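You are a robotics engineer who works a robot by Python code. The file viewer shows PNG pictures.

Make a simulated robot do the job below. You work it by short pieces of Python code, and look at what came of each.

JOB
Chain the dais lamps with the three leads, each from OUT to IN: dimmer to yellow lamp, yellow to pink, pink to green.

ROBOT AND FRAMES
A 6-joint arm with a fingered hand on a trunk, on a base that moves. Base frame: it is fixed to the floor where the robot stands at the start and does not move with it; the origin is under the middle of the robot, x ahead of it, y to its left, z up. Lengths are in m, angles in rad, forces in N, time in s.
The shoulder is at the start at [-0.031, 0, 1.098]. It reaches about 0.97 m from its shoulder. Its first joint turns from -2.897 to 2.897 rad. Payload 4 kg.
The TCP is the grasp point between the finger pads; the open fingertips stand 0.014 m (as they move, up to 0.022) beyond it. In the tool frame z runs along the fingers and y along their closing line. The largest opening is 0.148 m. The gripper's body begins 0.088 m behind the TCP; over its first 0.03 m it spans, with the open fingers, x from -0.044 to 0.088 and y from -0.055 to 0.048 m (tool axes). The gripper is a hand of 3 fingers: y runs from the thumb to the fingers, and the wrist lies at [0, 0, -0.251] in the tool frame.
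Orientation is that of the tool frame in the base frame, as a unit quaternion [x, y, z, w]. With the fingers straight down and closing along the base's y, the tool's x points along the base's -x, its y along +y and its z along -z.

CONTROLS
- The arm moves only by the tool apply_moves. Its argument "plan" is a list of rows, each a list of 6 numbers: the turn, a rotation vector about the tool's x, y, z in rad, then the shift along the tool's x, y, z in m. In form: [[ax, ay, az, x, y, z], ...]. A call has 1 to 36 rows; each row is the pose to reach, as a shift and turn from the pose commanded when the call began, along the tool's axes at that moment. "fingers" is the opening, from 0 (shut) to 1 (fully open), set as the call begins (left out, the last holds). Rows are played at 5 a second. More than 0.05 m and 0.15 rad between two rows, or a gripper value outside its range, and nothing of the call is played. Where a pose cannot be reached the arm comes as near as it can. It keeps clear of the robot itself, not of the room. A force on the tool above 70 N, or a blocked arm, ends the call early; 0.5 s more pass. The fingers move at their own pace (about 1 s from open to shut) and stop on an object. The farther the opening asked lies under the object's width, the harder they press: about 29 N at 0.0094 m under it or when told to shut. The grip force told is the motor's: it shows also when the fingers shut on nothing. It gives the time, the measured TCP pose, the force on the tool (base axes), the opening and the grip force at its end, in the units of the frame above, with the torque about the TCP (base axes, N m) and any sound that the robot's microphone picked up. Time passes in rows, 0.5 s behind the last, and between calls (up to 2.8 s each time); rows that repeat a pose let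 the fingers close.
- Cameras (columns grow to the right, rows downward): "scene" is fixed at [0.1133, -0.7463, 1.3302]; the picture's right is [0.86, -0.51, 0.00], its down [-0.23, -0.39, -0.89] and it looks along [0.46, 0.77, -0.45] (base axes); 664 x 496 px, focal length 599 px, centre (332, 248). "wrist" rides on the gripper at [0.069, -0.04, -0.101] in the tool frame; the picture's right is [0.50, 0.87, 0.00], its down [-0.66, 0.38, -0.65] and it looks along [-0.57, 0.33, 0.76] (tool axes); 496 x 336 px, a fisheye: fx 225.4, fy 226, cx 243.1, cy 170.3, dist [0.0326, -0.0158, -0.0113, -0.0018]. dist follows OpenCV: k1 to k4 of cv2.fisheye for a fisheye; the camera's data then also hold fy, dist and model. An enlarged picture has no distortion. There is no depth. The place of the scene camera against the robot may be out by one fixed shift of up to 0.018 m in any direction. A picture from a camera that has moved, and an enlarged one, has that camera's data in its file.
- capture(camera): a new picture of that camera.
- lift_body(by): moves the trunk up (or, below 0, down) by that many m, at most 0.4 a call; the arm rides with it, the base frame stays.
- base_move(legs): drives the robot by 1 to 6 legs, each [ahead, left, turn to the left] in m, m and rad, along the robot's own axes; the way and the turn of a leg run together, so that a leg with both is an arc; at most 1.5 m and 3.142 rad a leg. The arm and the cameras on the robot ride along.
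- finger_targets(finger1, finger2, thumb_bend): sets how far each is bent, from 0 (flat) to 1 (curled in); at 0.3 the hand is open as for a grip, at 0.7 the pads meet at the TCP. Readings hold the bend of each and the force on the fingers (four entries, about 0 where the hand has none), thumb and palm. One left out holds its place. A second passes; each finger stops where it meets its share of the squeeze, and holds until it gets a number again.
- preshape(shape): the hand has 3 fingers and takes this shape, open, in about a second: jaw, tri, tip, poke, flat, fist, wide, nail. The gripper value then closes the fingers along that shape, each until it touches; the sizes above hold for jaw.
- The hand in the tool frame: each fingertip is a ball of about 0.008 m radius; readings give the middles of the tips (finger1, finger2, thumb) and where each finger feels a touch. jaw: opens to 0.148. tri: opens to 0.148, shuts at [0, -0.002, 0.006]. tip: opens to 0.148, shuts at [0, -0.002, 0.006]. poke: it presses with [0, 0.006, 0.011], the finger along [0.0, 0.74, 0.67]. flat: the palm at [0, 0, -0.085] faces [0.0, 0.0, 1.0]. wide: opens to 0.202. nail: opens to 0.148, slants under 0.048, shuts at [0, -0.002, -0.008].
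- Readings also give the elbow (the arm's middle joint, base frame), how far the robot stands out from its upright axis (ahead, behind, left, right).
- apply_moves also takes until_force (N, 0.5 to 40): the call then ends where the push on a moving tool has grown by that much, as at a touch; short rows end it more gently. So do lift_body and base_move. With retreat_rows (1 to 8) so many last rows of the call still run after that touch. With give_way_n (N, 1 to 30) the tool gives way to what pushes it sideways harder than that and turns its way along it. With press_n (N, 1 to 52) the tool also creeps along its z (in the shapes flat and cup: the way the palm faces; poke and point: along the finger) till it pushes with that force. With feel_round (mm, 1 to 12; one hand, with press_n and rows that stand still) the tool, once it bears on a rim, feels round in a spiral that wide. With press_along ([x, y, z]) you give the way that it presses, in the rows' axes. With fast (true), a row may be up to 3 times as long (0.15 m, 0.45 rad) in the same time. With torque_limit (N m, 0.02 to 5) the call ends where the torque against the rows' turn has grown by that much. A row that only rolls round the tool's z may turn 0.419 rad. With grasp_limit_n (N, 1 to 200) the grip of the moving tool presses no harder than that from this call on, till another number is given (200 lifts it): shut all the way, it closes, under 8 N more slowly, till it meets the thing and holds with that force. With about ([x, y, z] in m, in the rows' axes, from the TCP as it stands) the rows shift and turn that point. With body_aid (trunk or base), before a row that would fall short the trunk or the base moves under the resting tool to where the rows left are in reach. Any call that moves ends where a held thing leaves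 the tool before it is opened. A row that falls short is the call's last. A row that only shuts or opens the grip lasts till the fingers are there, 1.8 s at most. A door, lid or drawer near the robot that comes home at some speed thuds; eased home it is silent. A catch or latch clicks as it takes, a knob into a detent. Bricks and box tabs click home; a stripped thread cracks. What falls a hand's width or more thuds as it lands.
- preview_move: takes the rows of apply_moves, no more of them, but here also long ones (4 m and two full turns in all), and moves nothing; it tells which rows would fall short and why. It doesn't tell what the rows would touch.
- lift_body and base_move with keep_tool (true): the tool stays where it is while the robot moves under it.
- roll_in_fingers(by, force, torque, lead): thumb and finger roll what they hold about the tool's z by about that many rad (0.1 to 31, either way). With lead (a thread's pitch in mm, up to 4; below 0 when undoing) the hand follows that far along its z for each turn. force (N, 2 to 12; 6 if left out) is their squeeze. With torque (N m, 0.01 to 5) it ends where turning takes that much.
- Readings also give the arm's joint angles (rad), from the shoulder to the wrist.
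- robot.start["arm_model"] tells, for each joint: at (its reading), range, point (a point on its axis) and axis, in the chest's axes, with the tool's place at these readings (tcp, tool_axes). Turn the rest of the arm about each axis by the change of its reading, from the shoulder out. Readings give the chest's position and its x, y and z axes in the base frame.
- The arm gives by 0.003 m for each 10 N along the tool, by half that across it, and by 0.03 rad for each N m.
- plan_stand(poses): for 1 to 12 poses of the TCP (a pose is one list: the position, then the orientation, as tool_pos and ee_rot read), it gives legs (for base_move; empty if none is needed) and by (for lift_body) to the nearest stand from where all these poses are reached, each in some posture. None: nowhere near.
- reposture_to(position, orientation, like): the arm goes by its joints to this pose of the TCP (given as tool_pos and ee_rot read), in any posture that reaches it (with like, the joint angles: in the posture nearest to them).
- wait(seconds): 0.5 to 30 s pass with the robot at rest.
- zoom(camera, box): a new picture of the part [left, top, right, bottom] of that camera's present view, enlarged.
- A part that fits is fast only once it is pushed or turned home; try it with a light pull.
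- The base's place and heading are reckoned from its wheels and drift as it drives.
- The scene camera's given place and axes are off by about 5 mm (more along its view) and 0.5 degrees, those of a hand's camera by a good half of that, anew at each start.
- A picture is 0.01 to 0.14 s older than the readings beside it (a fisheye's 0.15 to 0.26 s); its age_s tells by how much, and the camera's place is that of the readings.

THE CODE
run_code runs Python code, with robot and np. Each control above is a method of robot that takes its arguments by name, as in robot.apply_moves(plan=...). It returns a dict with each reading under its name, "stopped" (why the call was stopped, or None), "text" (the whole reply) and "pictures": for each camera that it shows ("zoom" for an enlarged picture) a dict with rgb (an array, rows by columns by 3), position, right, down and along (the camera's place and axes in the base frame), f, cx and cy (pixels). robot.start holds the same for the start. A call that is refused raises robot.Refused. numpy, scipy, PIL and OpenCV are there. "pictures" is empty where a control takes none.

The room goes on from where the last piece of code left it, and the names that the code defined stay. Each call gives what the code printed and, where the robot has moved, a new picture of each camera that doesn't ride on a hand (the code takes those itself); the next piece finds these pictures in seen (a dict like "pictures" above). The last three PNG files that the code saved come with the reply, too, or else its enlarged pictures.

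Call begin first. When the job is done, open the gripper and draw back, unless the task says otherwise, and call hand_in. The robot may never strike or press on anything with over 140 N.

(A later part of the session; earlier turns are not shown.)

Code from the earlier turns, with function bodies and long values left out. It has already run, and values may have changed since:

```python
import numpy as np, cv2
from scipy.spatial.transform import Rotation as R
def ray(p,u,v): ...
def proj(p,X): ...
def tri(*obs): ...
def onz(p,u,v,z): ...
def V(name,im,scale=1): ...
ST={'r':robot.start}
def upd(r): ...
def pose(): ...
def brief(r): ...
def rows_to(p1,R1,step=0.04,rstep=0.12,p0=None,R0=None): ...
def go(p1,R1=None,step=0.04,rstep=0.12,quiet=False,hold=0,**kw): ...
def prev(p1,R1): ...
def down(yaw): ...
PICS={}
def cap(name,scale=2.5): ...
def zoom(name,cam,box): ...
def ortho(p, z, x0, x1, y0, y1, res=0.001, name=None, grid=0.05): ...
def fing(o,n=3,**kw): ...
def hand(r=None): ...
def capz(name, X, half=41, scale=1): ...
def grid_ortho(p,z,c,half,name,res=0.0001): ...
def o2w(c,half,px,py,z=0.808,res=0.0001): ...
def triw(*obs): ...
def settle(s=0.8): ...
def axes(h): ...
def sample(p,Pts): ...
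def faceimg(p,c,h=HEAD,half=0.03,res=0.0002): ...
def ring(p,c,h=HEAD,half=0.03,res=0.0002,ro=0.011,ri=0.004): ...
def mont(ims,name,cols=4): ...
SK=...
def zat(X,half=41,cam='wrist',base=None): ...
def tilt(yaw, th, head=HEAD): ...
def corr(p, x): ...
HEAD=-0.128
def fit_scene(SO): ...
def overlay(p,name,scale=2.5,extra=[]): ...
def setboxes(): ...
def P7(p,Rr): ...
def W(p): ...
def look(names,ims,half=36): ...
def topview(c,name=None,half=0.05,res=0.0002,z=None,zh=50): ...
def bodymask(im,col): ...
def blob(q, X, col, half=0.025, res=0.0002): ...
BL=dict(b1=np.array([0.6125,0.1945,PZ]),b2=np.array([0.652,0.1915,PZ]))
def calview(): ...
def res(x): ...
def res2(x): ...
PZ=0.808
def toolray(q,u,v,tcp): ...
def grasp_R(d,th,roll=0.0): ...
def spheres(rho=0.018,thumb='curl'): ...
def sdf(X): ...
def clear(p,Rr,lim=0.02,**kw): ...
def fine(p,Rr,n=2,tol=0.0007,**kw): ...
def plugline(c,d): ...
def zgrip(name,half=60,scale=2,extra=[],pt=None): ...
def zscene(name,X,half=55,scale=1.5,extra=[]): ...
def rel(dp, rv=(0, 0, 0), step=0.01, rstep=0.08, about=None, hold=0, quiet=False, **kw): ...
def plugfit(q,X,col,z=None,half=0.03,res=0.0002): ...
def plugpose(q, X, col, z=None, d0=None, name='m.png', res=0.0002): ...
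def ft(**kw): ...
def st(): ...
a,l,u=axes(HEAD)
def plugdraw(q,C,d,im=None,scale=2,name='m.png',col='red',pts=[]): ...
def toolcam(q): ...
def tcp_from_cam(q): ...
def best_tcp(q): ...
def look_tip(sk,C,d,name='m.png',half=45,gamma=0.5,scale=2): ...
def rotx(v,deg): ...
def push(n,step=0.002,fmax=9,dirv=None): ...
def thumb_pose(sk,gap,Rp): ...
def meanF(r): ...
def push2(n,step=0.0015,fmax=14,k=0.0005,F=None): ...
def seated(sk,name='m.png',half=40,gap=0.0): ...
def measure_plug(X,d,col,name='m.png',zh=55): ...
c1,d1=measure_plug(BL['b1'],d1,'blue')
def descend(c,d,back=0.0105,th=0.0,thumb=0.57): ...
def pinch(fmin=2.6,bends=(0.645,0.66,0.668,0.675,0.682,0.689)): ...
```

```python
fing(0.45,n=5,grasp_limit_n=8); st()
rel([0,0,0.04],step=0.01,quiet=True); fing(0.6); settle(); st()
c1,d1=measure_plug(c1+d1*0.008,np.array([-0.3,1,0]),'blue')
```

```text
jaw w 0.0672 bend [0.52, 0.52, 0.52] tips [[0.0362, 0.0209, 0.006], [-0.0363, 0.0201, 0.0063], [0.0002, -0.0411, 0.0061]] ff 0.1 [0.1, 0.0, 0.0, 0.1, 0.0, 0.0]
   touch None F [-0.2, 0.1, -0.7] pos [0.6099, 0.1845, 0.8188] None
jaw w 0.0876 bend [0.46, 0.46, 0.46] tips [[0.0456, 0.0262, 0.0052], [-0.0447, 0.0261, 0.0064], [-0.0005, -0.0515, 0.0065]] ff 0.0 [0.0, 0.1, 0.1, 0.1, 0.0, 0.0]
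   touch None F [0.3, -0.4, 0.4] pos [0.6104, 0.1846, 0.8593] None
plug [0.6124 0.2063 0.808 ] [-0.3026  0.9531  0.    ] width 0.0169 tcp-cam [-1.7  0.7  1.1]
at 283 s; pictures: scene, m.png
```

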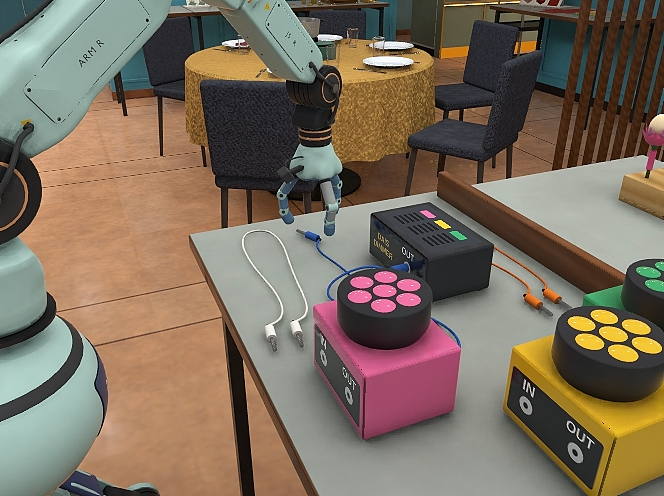

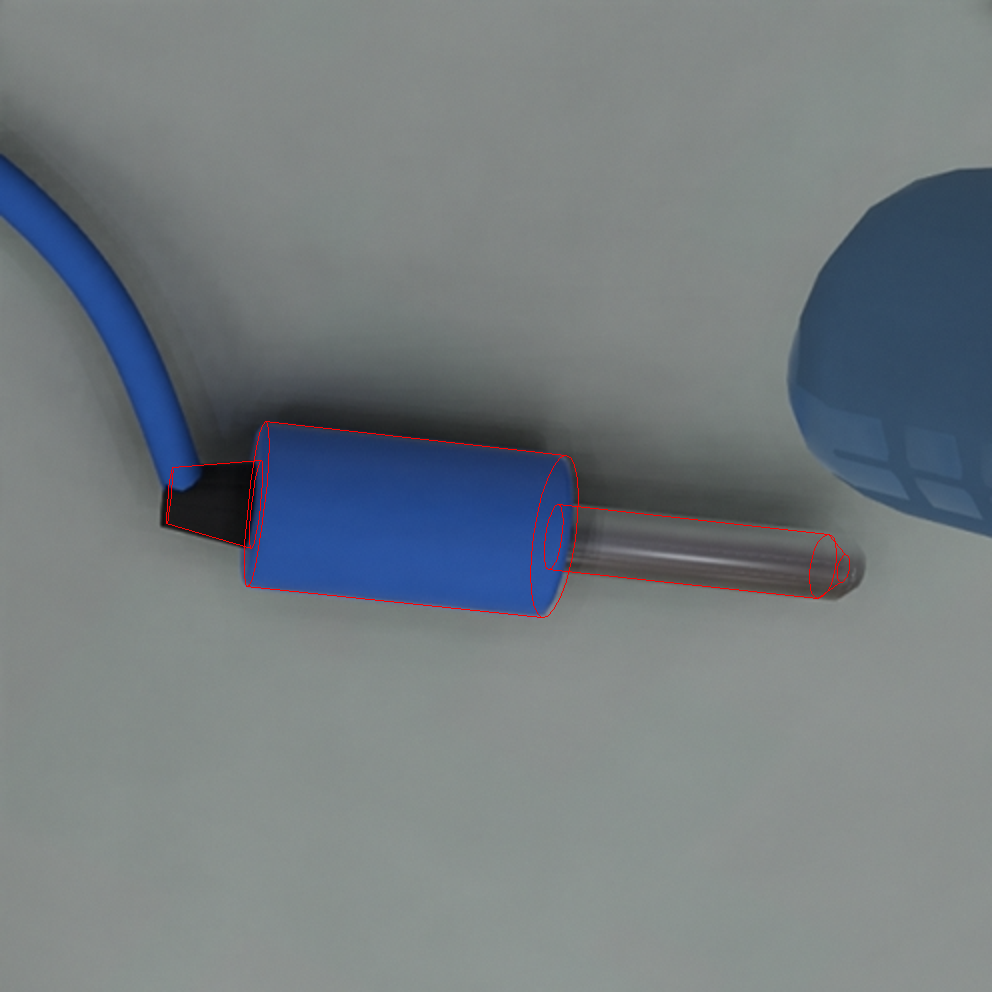

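```python
pg=descend(c1,d1)
rel([0,0,0.0005],hold=1,quiet=True)
ft(finger1=0.645,finger2=0.645)
r=ft(finger1=0.66,finger2=0.66)
settle(); st()
zgrip('g',extra=plugline(c1,d1),pt=c1+[0,0,0.005]);
```

```text
hover err [ 0.5 -0.2 15.3]
t 290.4 pos [0.6156, 0.1961, 0.8155] q [-0.154, 0.988, -0.001, 0.001] F [0.2, 0.1, 1.5] T [-0.01, -0.01, 0.01] w 0.0348 ff 0.2 stop stopped in row 11: the force on the tool changed by as much as was asked; the commanded pose now lies on the row's line, as far along as the tool got
fingers w 0.0348 bend [0.62, 0.62, 0.56] tips [[0.0197, 0.0118, 0.0064], [-0.0193, 0.011, 0.0062], [-0.0001, -0.0336, 0.0055]] ff 0.3 [0.2, 0.0, 0.0, 0.0, 0.1, 0.1]
   touch None F [-0.2, 0.4, -0.2] pos [0.6156, 0.1961, 0.8155] None
fingers w 0.0305 bend [0.64, 0.64, 0.56] tips [[0.0164, 0.0092, 0.0052], [-0.0169, 0.0095, 0.0064], [-0.0001, -0.0336, 0.0055]] ff 0.1 [0.3, 0.0, 0.0, 0.1, 0.0, 0.1]
   touch None F [0.1, 0.9, 1.1] pos [0.6156, 0.1962, 0.8155] None
fingers w 0.0299 bend [0.65, 0.66, 0.56] tips [[0.0155, 0.0085, 0.0067], [-0.0126, 0.0082, 0.0065], [-0.0001, -0.0336, 0.0055]] ff 2.1 [2.6, 1.7, 0.0, 0.0, 0.1, 0.0]
   touch [[0.0097, 0.0076, 0.0099], [-0.006, 0.0084, 0.0068], None] F [-0.2, 0.2, 0.7] pos [0.6157, 0.1961, 0.8159] None
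fingers w 0.0302 bend [0.65, 0.66, 0.56] tips [[0.0145, 0.009, 0.0059], [-0.0122, 0.0096, 0.0055], [-0.0001, -0.0336, 0.0055]] ff 1.8 [2.3, 1.5, 0.0, 0.0, 0.1, 0.0]
   touch [[0.01, 0.0076, 0.01], [-0.0064, 0.0098, 0.0072], None] F [0.7, 0.0, 0.3] pos [0.6156, 0.1961, 0.8159] None
at 294 s; pictures: scene, g.png
```

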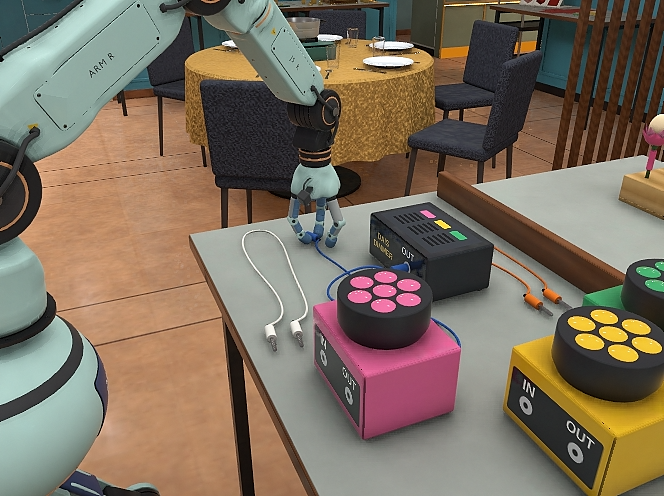

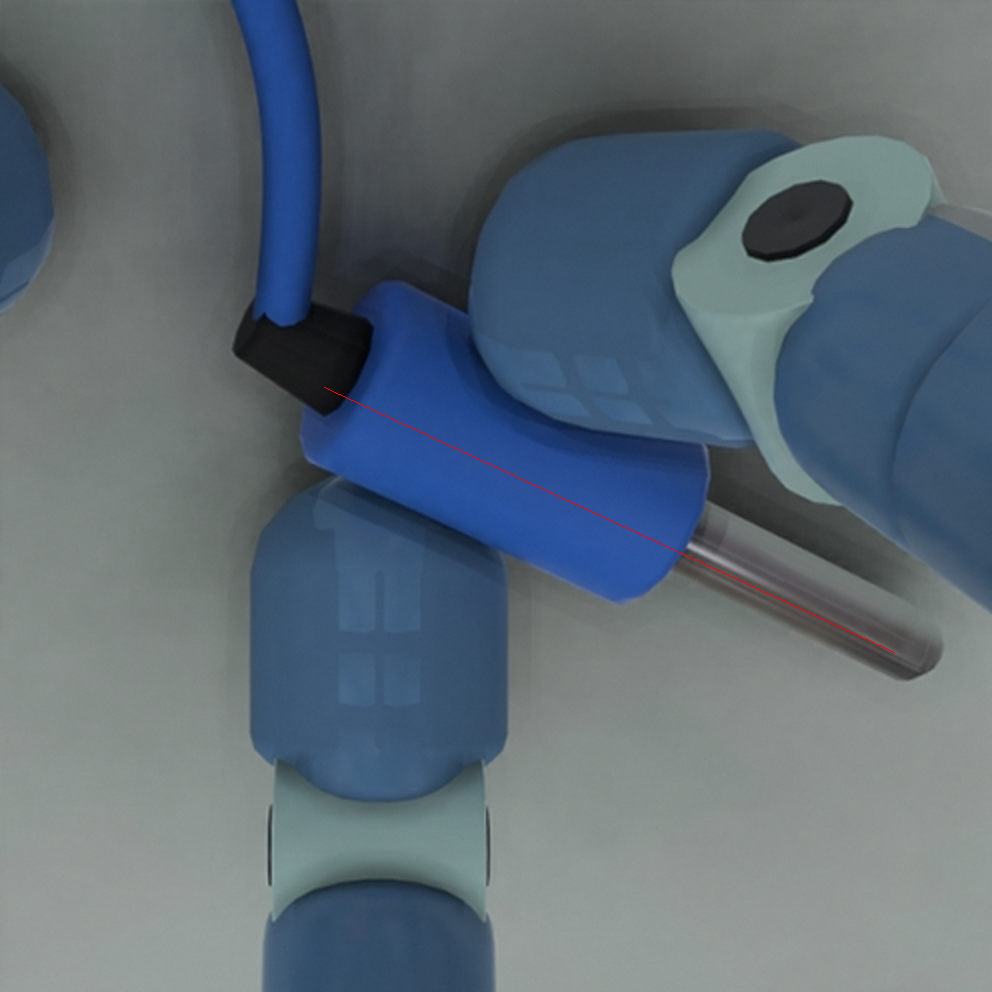

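```python
r=ft(finger1=0.672,finger2=0.675)
rel([0,0,0.004],step=0.001,quiet=True); st()
rel([0,0,0.012],step=0.002,quiet=True); settle(); st()
zgrip('g2'); zscene('gs',c1+[0,0,0.02]);
```

```text
fingers w 0.0278 bend [0.66, 0.66, 0.56] tips [[0.0125, 0.0065, 0.0073], [-0.0127, 0.0076, 0.0072], [-0.0001, -0.0336, 0.0055]] ff 3.8 [3.8, 3.4, 0.0, 0.1, 0.0, 0.0]
   touch [[0.0085, 0.0076, 0.0089], [-0.0078, 0.0073, 0.0082], None] F [0.5, -0.5, 1.3] pos [0.6151, 0.1966, 0.8151] None
fingers w 0.0278 bend [0.66, 0.65, 0.56] tips [[0.0136, 0.0078, 0.0072], [-0.0127, 0.0105, 0.0072], [-0.0001, -0.0336, 0.0055]] ff 2.9 [3.2, 3.0, 0.1, 0.1, 0.0, 0.0]
   touch [[0.008, 0.0079, 0.0082], [-0.0076, 0.0091, 0.008], None] F [1.2, 0.4, -0.1] pos [0.6156, 0.1961, 0.819] None
fingers w 0.0276 bend [0.66, 0.65, 0.56] tips [[0.0136, 0.0078, 0.0072], [-0.0127, 0.0105, 0.0072], [-0.0001, -0.0336, 0.0055]] ff 2.7 [3.2, 3.2, 0.1, 0.0, 0.0, 0.0]
   touch [[0.0077, 0.0076, 0.0085], [-0.0076, 0.0093, 0.0081], None] F [-0.5, 0.1, -0.7] pos [0.6151, 0.1965, 0.8304] None
at 299 s; pictures: scene, g2.png, gs.png
```

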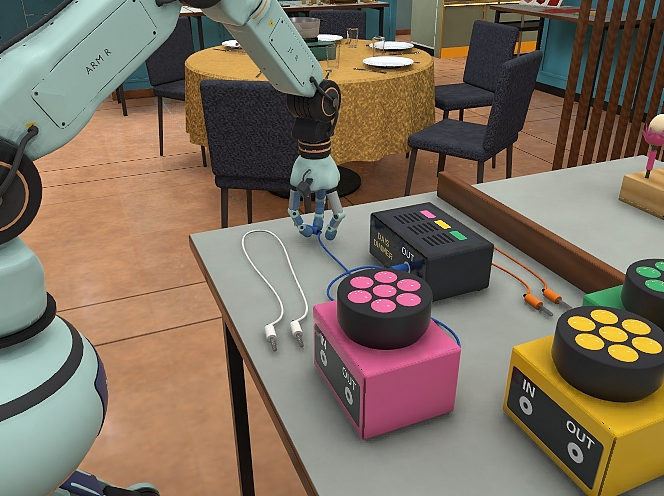

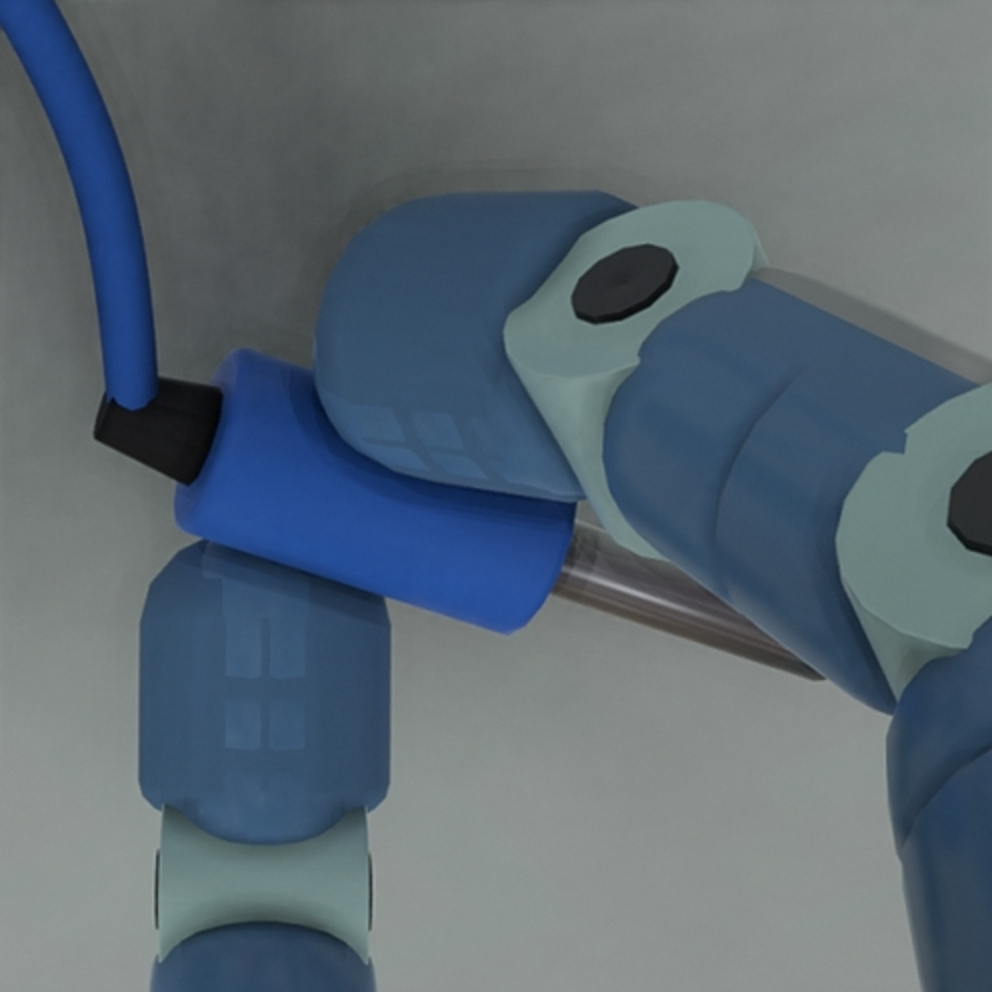

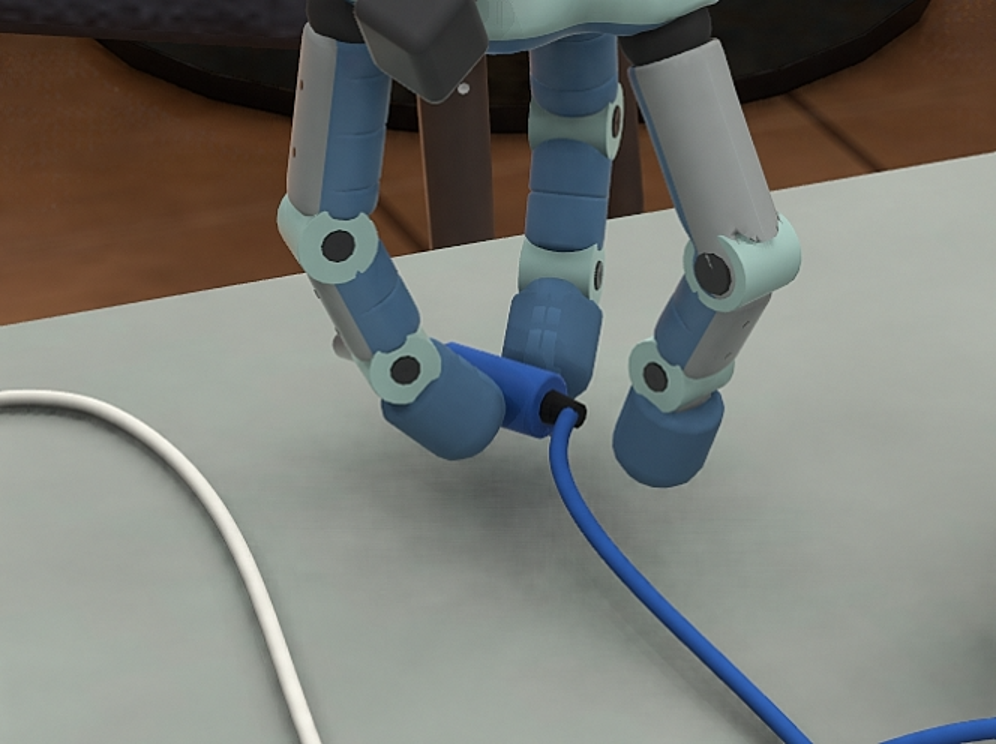

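```python
def to_tool(q,tcp):
    p,Rr=tcp; t=dict(q); t['position']=Rr.inv().apply(q['position']-p)
    for k in('right','down','along'): t[k]=Rr.inv().apply(q[k])
    return t
qw=PICS['g2']; tw=toolcam(qw); ts=to_tool(PICS['gs'],best_tcp(qw))
print(tri((tw,103/2,418/2),(ts,582/1.5,413/1.5)),tri((tw,835/2,655/2),(ts,343/1.5,346/1.5)))
print(onz(tw,103/2,418/2,0.009),onz(tw,835/2,655/2,0.009))
PC=np.array([0.0003,0.012,0.009]); PD=np.array([0.12,1,0.]); PD/=np.linalg.norm(PD)
i1=plugdraw(tw,PC,PD,name='m.png'); i2=plugdraw(ts,PC,PD,scale=1.5,name='m2.png')
def pathclear(wps,n=8,**kw):
    worst={}
    for (p0,R0),(p1,R1) in zip(wps,wps[1:]):
        for t in np.linspace(0,1,n):
            p=np.array(p0)*(1-t)+np.array(p1)*t; Rr=R0*R.from_rotvec((R0.inv()*R1).as_rotvec()*t)
            c=clear(p,Rr,lim=0.025,**kw)
            for k,v in sdf(p+Rr.apply([0,0.052,0.009])).items():
                if v<0.025: c['pin-'+k]=round(float(v)-0.003,4)
            for k,v in c.items(): worst[k]=min(worst.get(k,9),v)
    return worst
def UV(u_,v_,z): a,l,u=axes(HEAD); return a*u_+l*v_+np.array([0,0,z])
def align_R(d,PD,roll=0.0,th=0.0):
    # hand pose that lays the held plug's axis PD along d
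    Rb=grasp_R(d,th,roll); y=np.array([0,np.cos(th),np.sin(th)]); ax=np.cross(PD,y); 
    return Rb*R.from_rotvec(ax/np.linalg.norm(ax)*np.arcsin(np.linalg.norm(ax))) if np.linalg.norm(ax)>1e-6 else Rb
Ri=align_R(a,PD,0.35); print(Ri.apply(PD),a)
p_pre=SK['yIN']-a*0.018-Ri.apply(PC+PD*0.0435)
p,Rr=pose()
WP=[(p,Rr),(UV(0.585,0.24,0.90),Rr),(UV(0.59,0.08,0.98),grasp_R(a,0)),(UV(0.60,-0.15,1.0),grasp_R(a,0)),(UV(0.565,-0.27,1.0),Ri),(p_pre+u*0.15-l*0.02,Ri),(p_pre+u*0.05-l*0.015,Ri),(p_pre,Ri)]
print(p_pre,pathclear(WP[1:],thumb=0.034))
```

```text
(array([-0.0024, -0.0111,  0.0073]), [0.0, 0.0]) (array([0.0062, 0.0537, 0.0079]), [0.0004, 0.0004])
[-0.0035 -0.0106  0.009 ] [0.0057 0.0551 0.009 ]
[ 0.9918 -0.1277  0.    ] [ 0.9918 -0.1277  0.    ]
[ 0.5029 -0.3741  0.8518] {'th-p': 0.0249, 'pin-y': 0.0188}
at 299 s; pictures: m.png, m2.png
```

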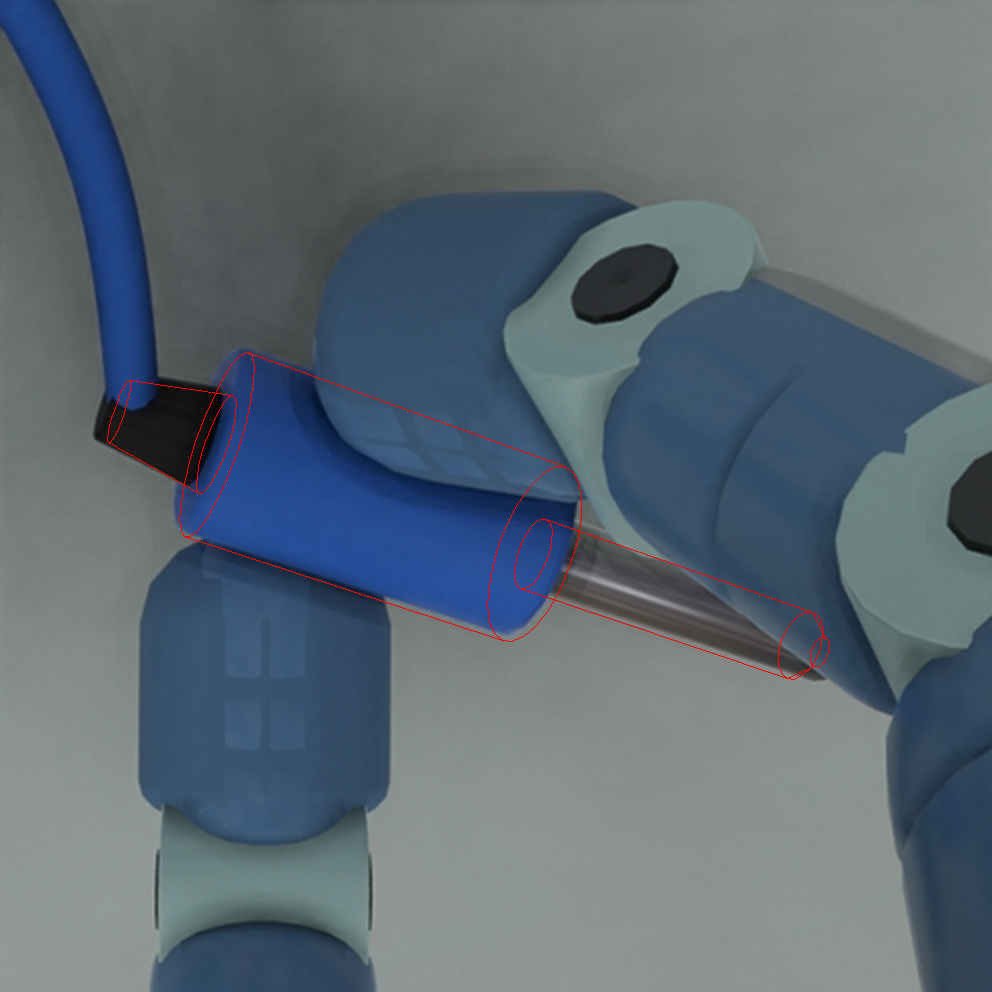

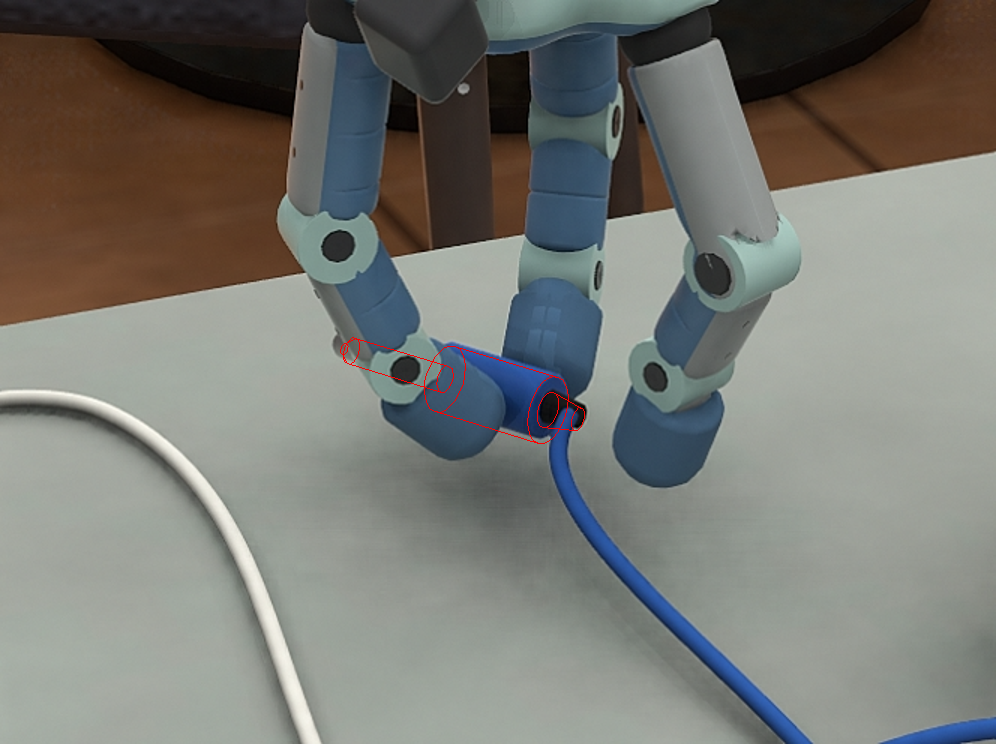

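```python
PC=np.array([0.0006,0.0115,0.008]); PD=np.array([0.13,1,0.005]); PD/=np.linalg.norm(PD)
def prevpath(wps):
    p0,R0=pose(); rows=[]
    for p,Rr in wps: rows.append(list(map(float,np.r_[(R0.inv()*Rr).as_rotvec(),R0.inv().apply(p-p0)])))
    print(robot.preview_move(plan=rows)['text'])
def held(): f=ST['r']['finger forces']; return min(f[:2])>1.0
def carry(wps,step=0.012,rstep=0.08):
    for p,Rr in wps:
        r=go(p,Rr,step=step,rstep=rstep,quiet=True); print(r['tool_pos'],r['finger forces'][:2],r.get('touch'),r['force'],r['joint angles'])
        if r['stopped'] or not held() or 'short by' in r['text']: print(r['text']); return False
    return True
prevpath(WP[1:])
ok=carry(WP[1:4]); settle(); cap('w');
```

```text
every row is in reach
fingertips at the last pose, as now bent (base frame): [[0.514, -0.361, 0.849], [0.51, -0.386, 0.84], [0.47, -0.364, 0.847]]
[0.6114, 0.1639, 0.9005] [3.2, 3.2] [[0.0074, 0.0076, 0.0072], [-0.007, 0.0085, 0.0086], None] [-0.3, -0.2, -0.2] [-0.3, 0.586, 0.0, 1.559, -0.061, 0.846, -1.541]
[0.5942, 0.0026, 0.9794] [3.2, 3.2] [[0.0079, 0.0085, 0.0076], [-0.0074, 0.0093, 0.0077], None] [-0.6, -0.6, -0.4] [-0.003, 0.377, 0.0, 1.665, 0.0, 0.948, 0.133]
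[0.5775, -0.226, 0.9994] [3.2, 3.0] [[0.008, 0.0076, 0.0082], [-0.0071, 0.009, 0.0077], None] [0.0, -0.3, 0.4] [0.443, 0.44, 0.0, 1.513, 0.077, 1.052, -0.351]
at 312 s; pictures: scene, w.png
```

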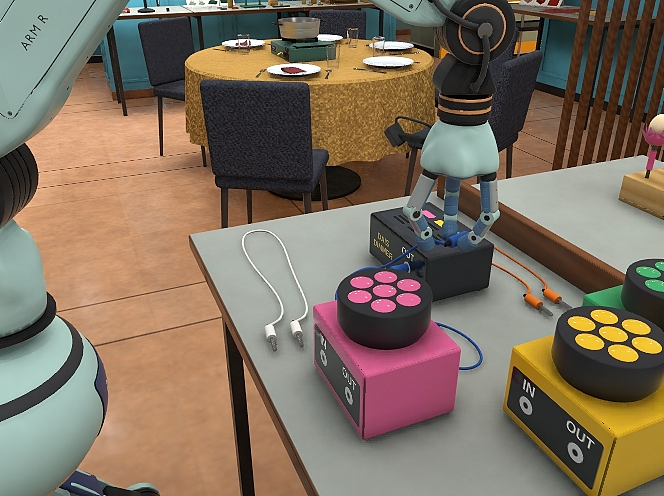

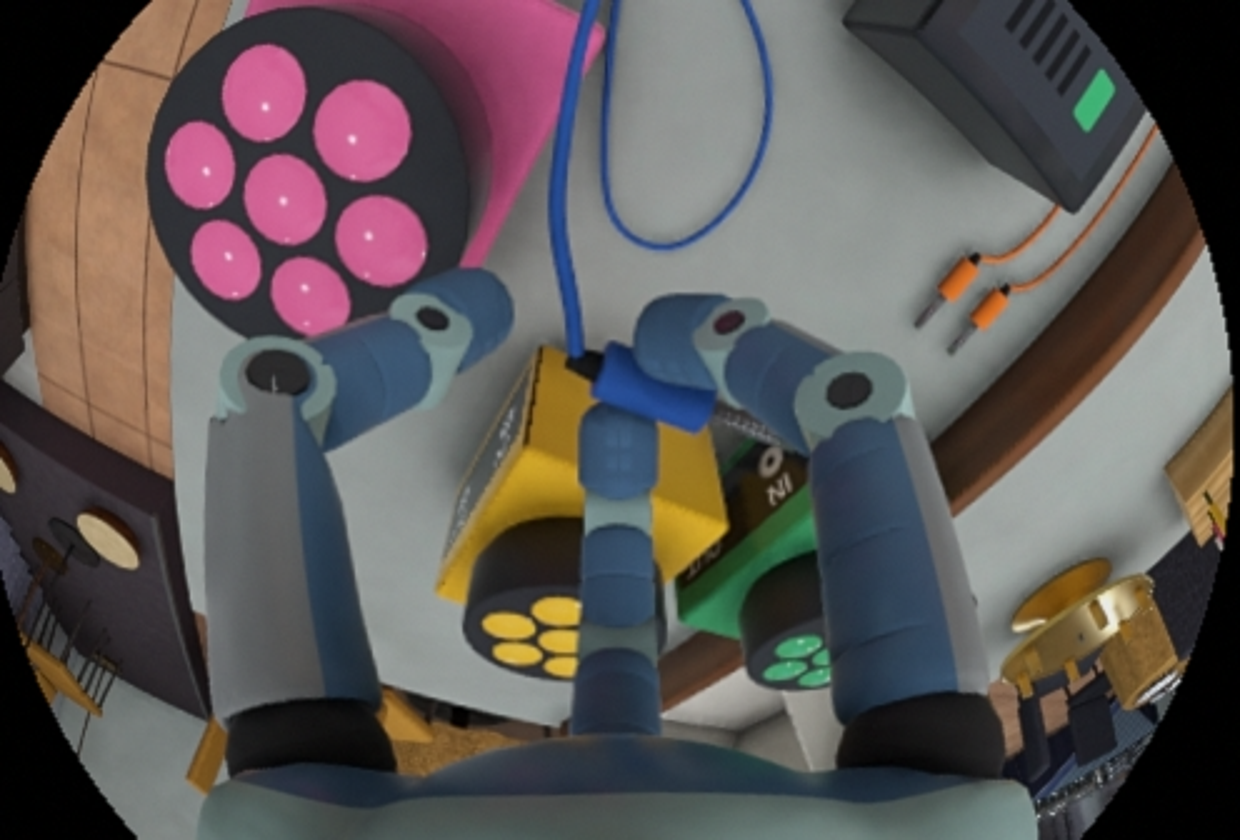

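```python
Ri=align_R(a,PD,0.35); p_pre=SK['yIN']-a*0.018-Ri.apply(PC+PD*0.0435)
WP=[(UV(0.575,-0.27,0.985),Ri),(p_pre+u*0.10-l*0.02+a*0.003,Ri),(p_pre+u*0.04-l*0.012,Ri),(p_pre,Ri)]
print(pathclear([pose()]+WP,thumb=0.034))
ok=carry(WP,step=0.01); settle(); cap('w')
def look2(sk,half=45,shalf=45):
    q=look_tip(sk,PC,PD,half=half); pb,Rb=best_tcp(q)
    s=zscene('gs',SK[sk]-axes(HEAD)[0]*0.025,half=shalf)
    plugdraw(s,pb+Rb.apply(PC),Rb.apply(PD),scale=1.5,name='gs.png',pts=[SK[sk]])
look2('yIN')
```

```text
{'th-p': 0.0198, 'pin-y': 0.0176}
[0.5356, -0.3397, 0.9864] [3.0, 2.9] [[0.0078, 0.0083, 0.0085], [-0.0066, 0.0082, 0.0074], None] [-0.1, -0.2, -0.1] [0.785, 0.674, 0.0, 1.227, 0.396, 1.365, -0.653]
[0.5034, -0.3932, 0.9511] [3.0, 3.0] [[0.008, 0.008, 0.0076], [-0.008, 0.009, 0.0083], None] [0.4, -0.3, -0.6] [0.876, 0.777, 0.0, 1.162, 0.384, 1.365, -0.757]
[0.5024, -0.3878, 0.8904] [3.1, 2.9] [[0.0076, 0.0079, 0.0087], [-0.007, 0.0095, 0.0076], None] [0.5, 0.4, -0.4] [0.859, 0.841, 0.0, 1.22, 0.398, 1.251, -0.778]
[0.5027, -0.3743, 0.8514] [3.2, 3.0] [[0.0088, 0.0081, 0.0079], [-0.007, 0.0089, 0.0075], None] [0.4, 0.8, 0.5] [0.833, 0.871, 0.0, 1.285, 0.412, 1.15, -0.805]
tip->socket a,l,u (mm) [19.9 -0.2 -0.4] socket in tool [0.0082 0.0729 0.0086]
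at 321 s; pictures: scene, w.png, m.png, gs.png
```

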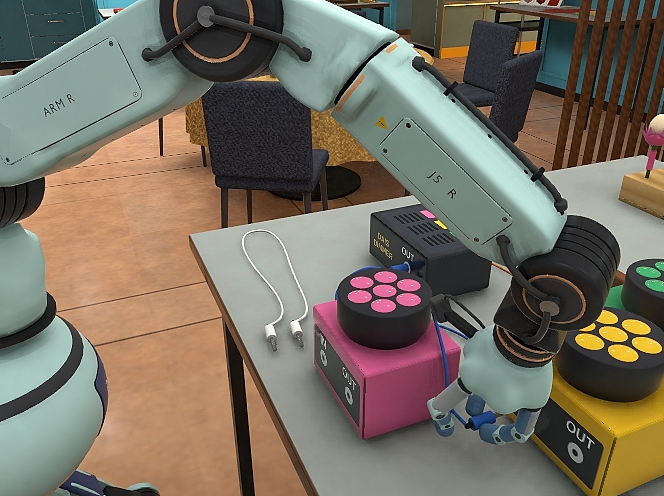

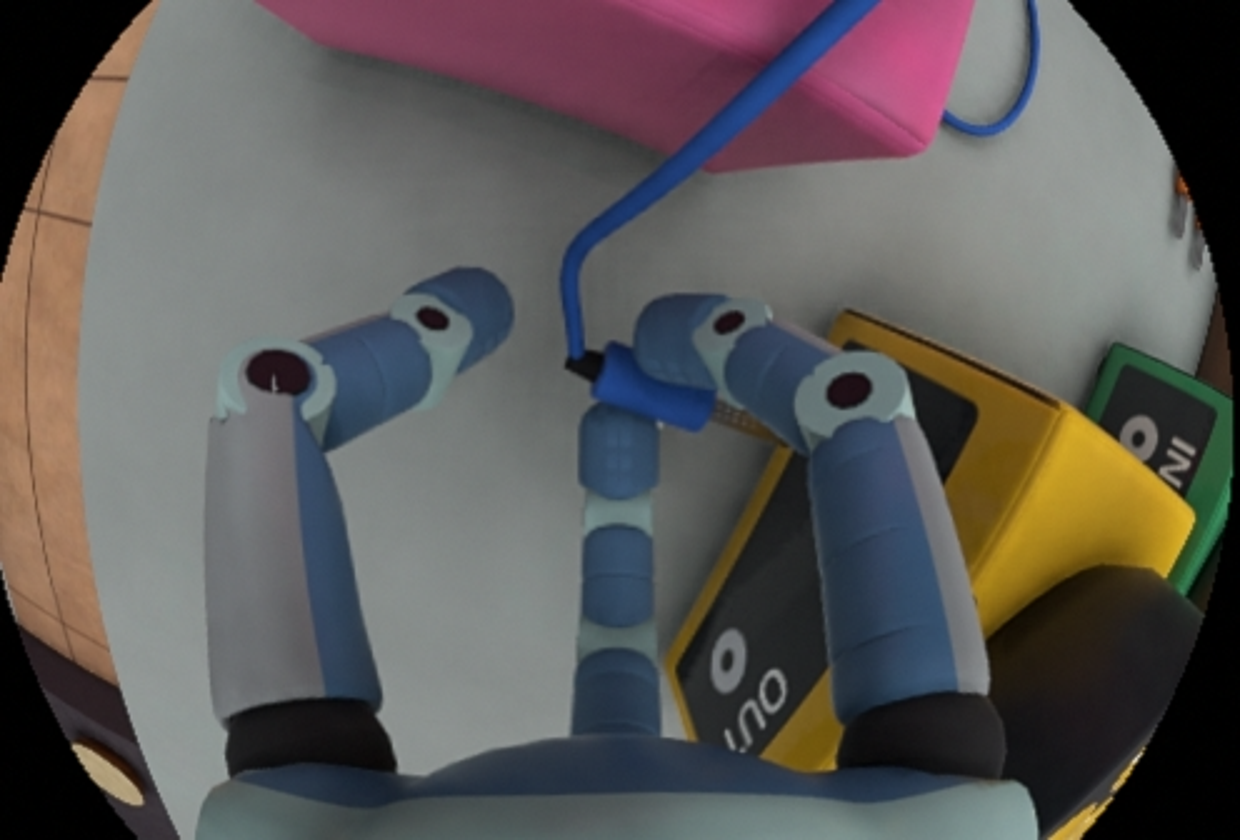

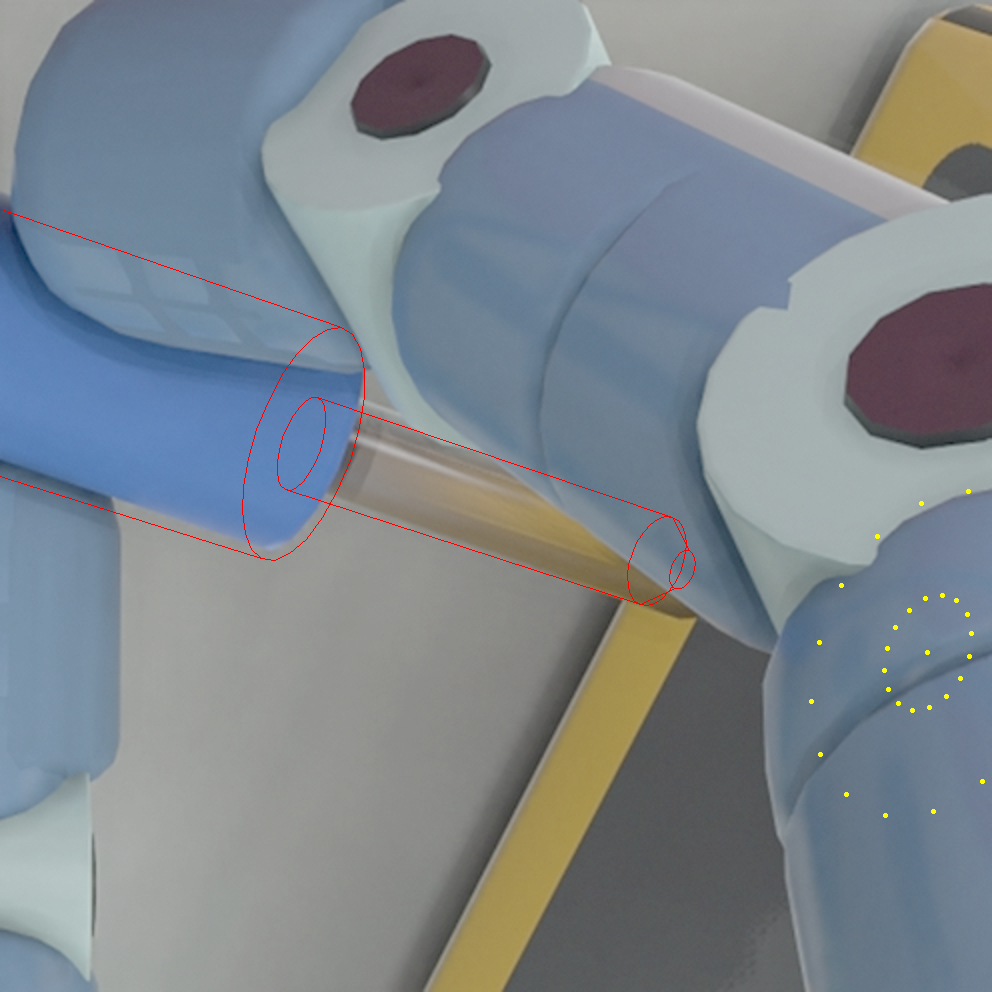

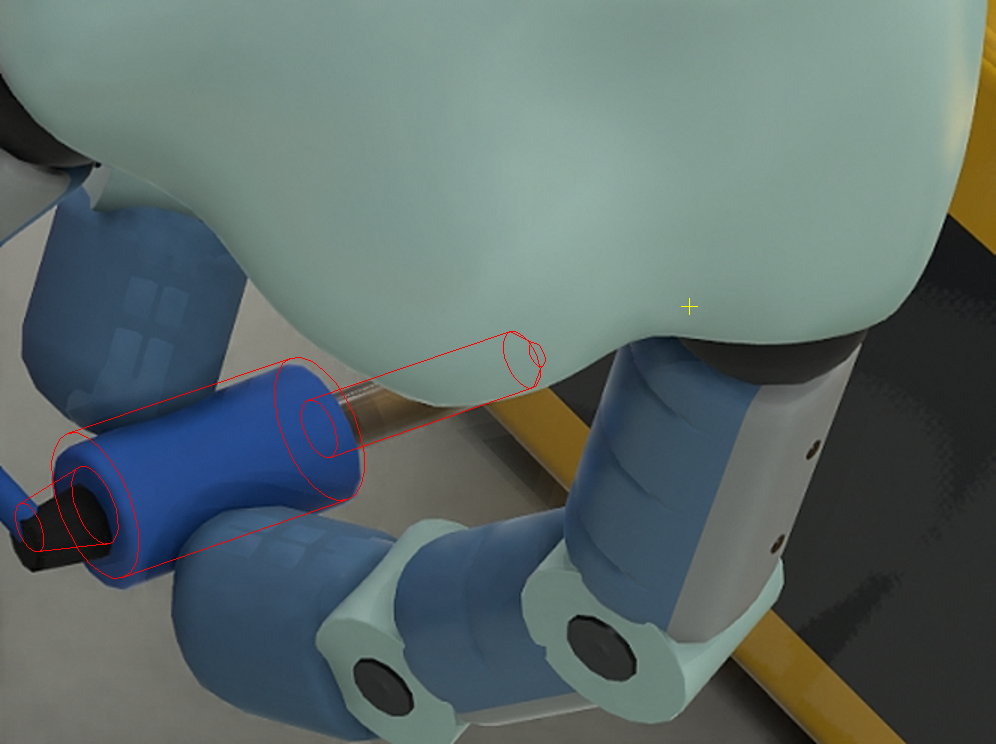

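```python
rel(a*0.015,step=0.003,hold=1); settle(); st(); look2('yIN')
```

```text
t 322.0 pos [0.5179, -0.3748, 0.8513] q [0.779, 0.602, 0.123, -0.123] F [-0.2, 0.2, -0.3] T [-0.02, 0.01, 0.02] w 0.0275 ff 2.7 stop None
fingers w 0.0275 bend [0.66, 0.65, 0.56] tips [[0.0136, 0.0078, 0.0072], [-0.0127, 0.0105, 0.0072], [-0.0001, -0.0336, 0.0055]] ff 3.0 [3.0, 3.0, 0.0, 0.0, 0.0, 0.0]
   touch [[0.0083, 0.0076, 0.0083], [-0.0068, 0.0089, 0.0078], None] F [-0.5, -0.7, -0.4] pos [0.5178, -0.3748, 0.8514] None
tip->socket a,l,u (mm) [ 5.  -0.2 -0.5] socket in tool [0.0063 0.0582 0.0087]
at 323 s; pictures: scene, m.png, gs.png
```

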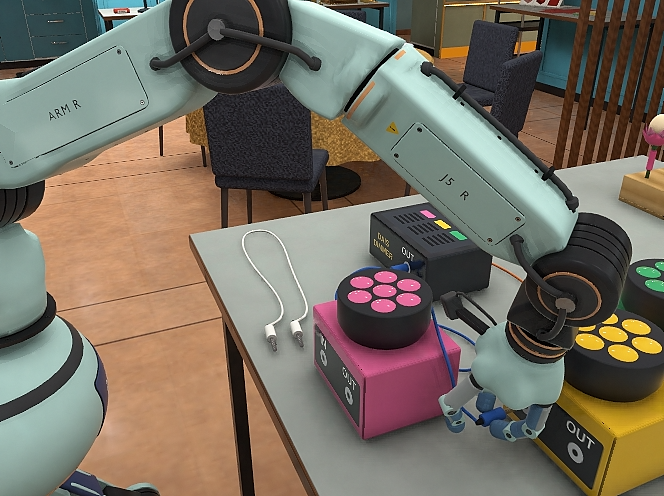

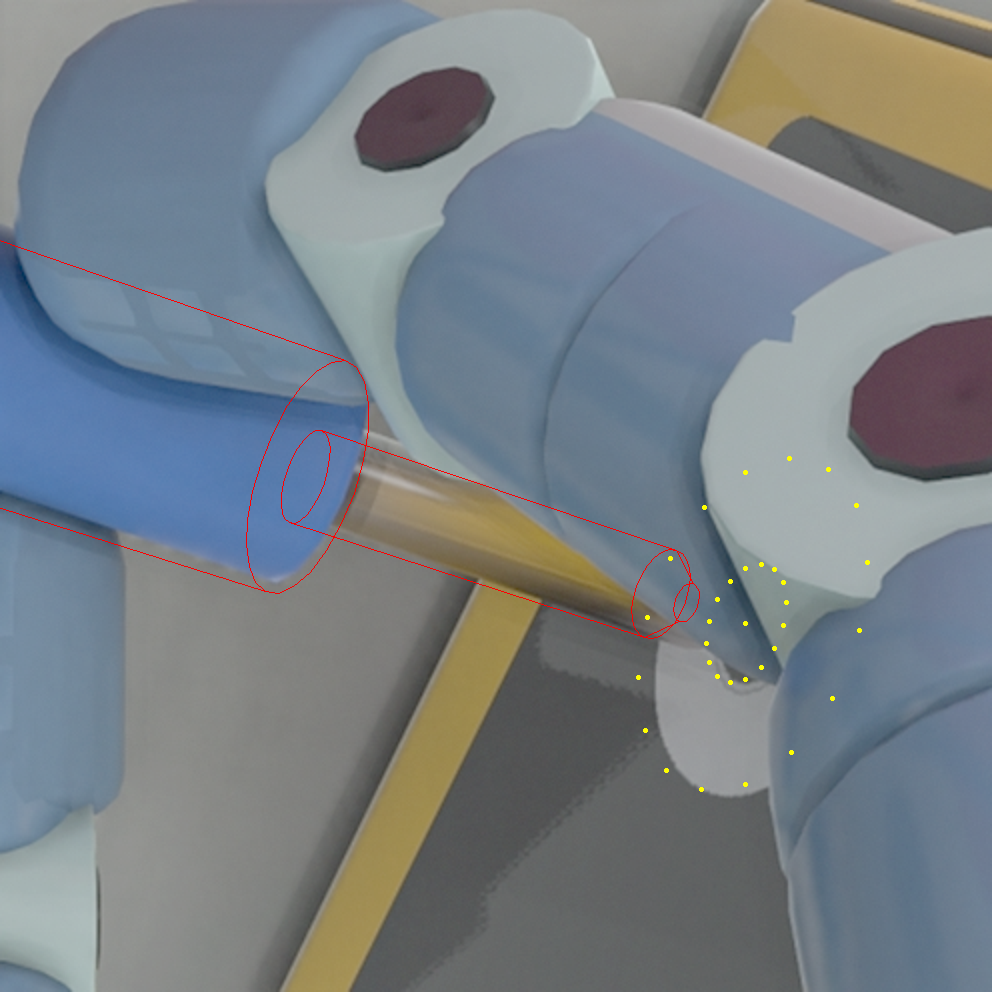

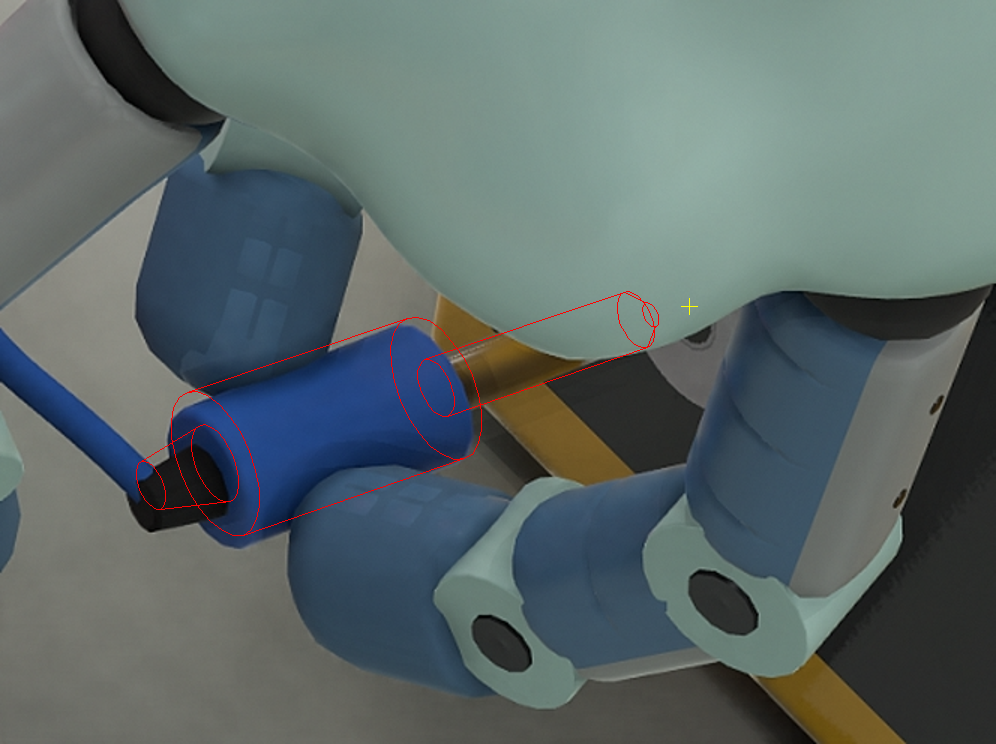

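```python
r=rel(a*0.018-u*0.0003,step=0.001,until_force=2.0); settle(); st(); look2('yIN')
```

```text
t 327.0 pos [0.5331, -0.3774, 0.85] q [0.78, 0.601, 0.123, -0.122] F [-1.3, 0.0, 0.4] T [0.03, 0.02, -0.01] w 0.027 ff 2.8 stop stopped in row 19: the force on the tool changed by as much as was asked; the commanded pose now lies on the row's line, as far along as the tool got
fingers w 0.027 bend [0.66, 0.66, 0.56] tips [[0.0138, 0.0059, 0.0066], [-0.013, 0.0092, 0.0069], [-0.0001, -0.0336, 0.0055]] ff 2.6 [2.8, 2.9, 0.0, 0.0, 0.0, 0.1]
   touch [[0.0064, 0.007, 0.007], [-0.0065, 0.0096, 0.0078], None] F [-1.5, 0.1, 0.2] pos [0.5331, -0.3774, 0.85] None
tip->socket a,l,u (mm) [-10.1  -0.8   0.3] socket in tool [0.0041 0.0432 0.0076]
at 328 s; pictures: scene, m.png, gs.png
```

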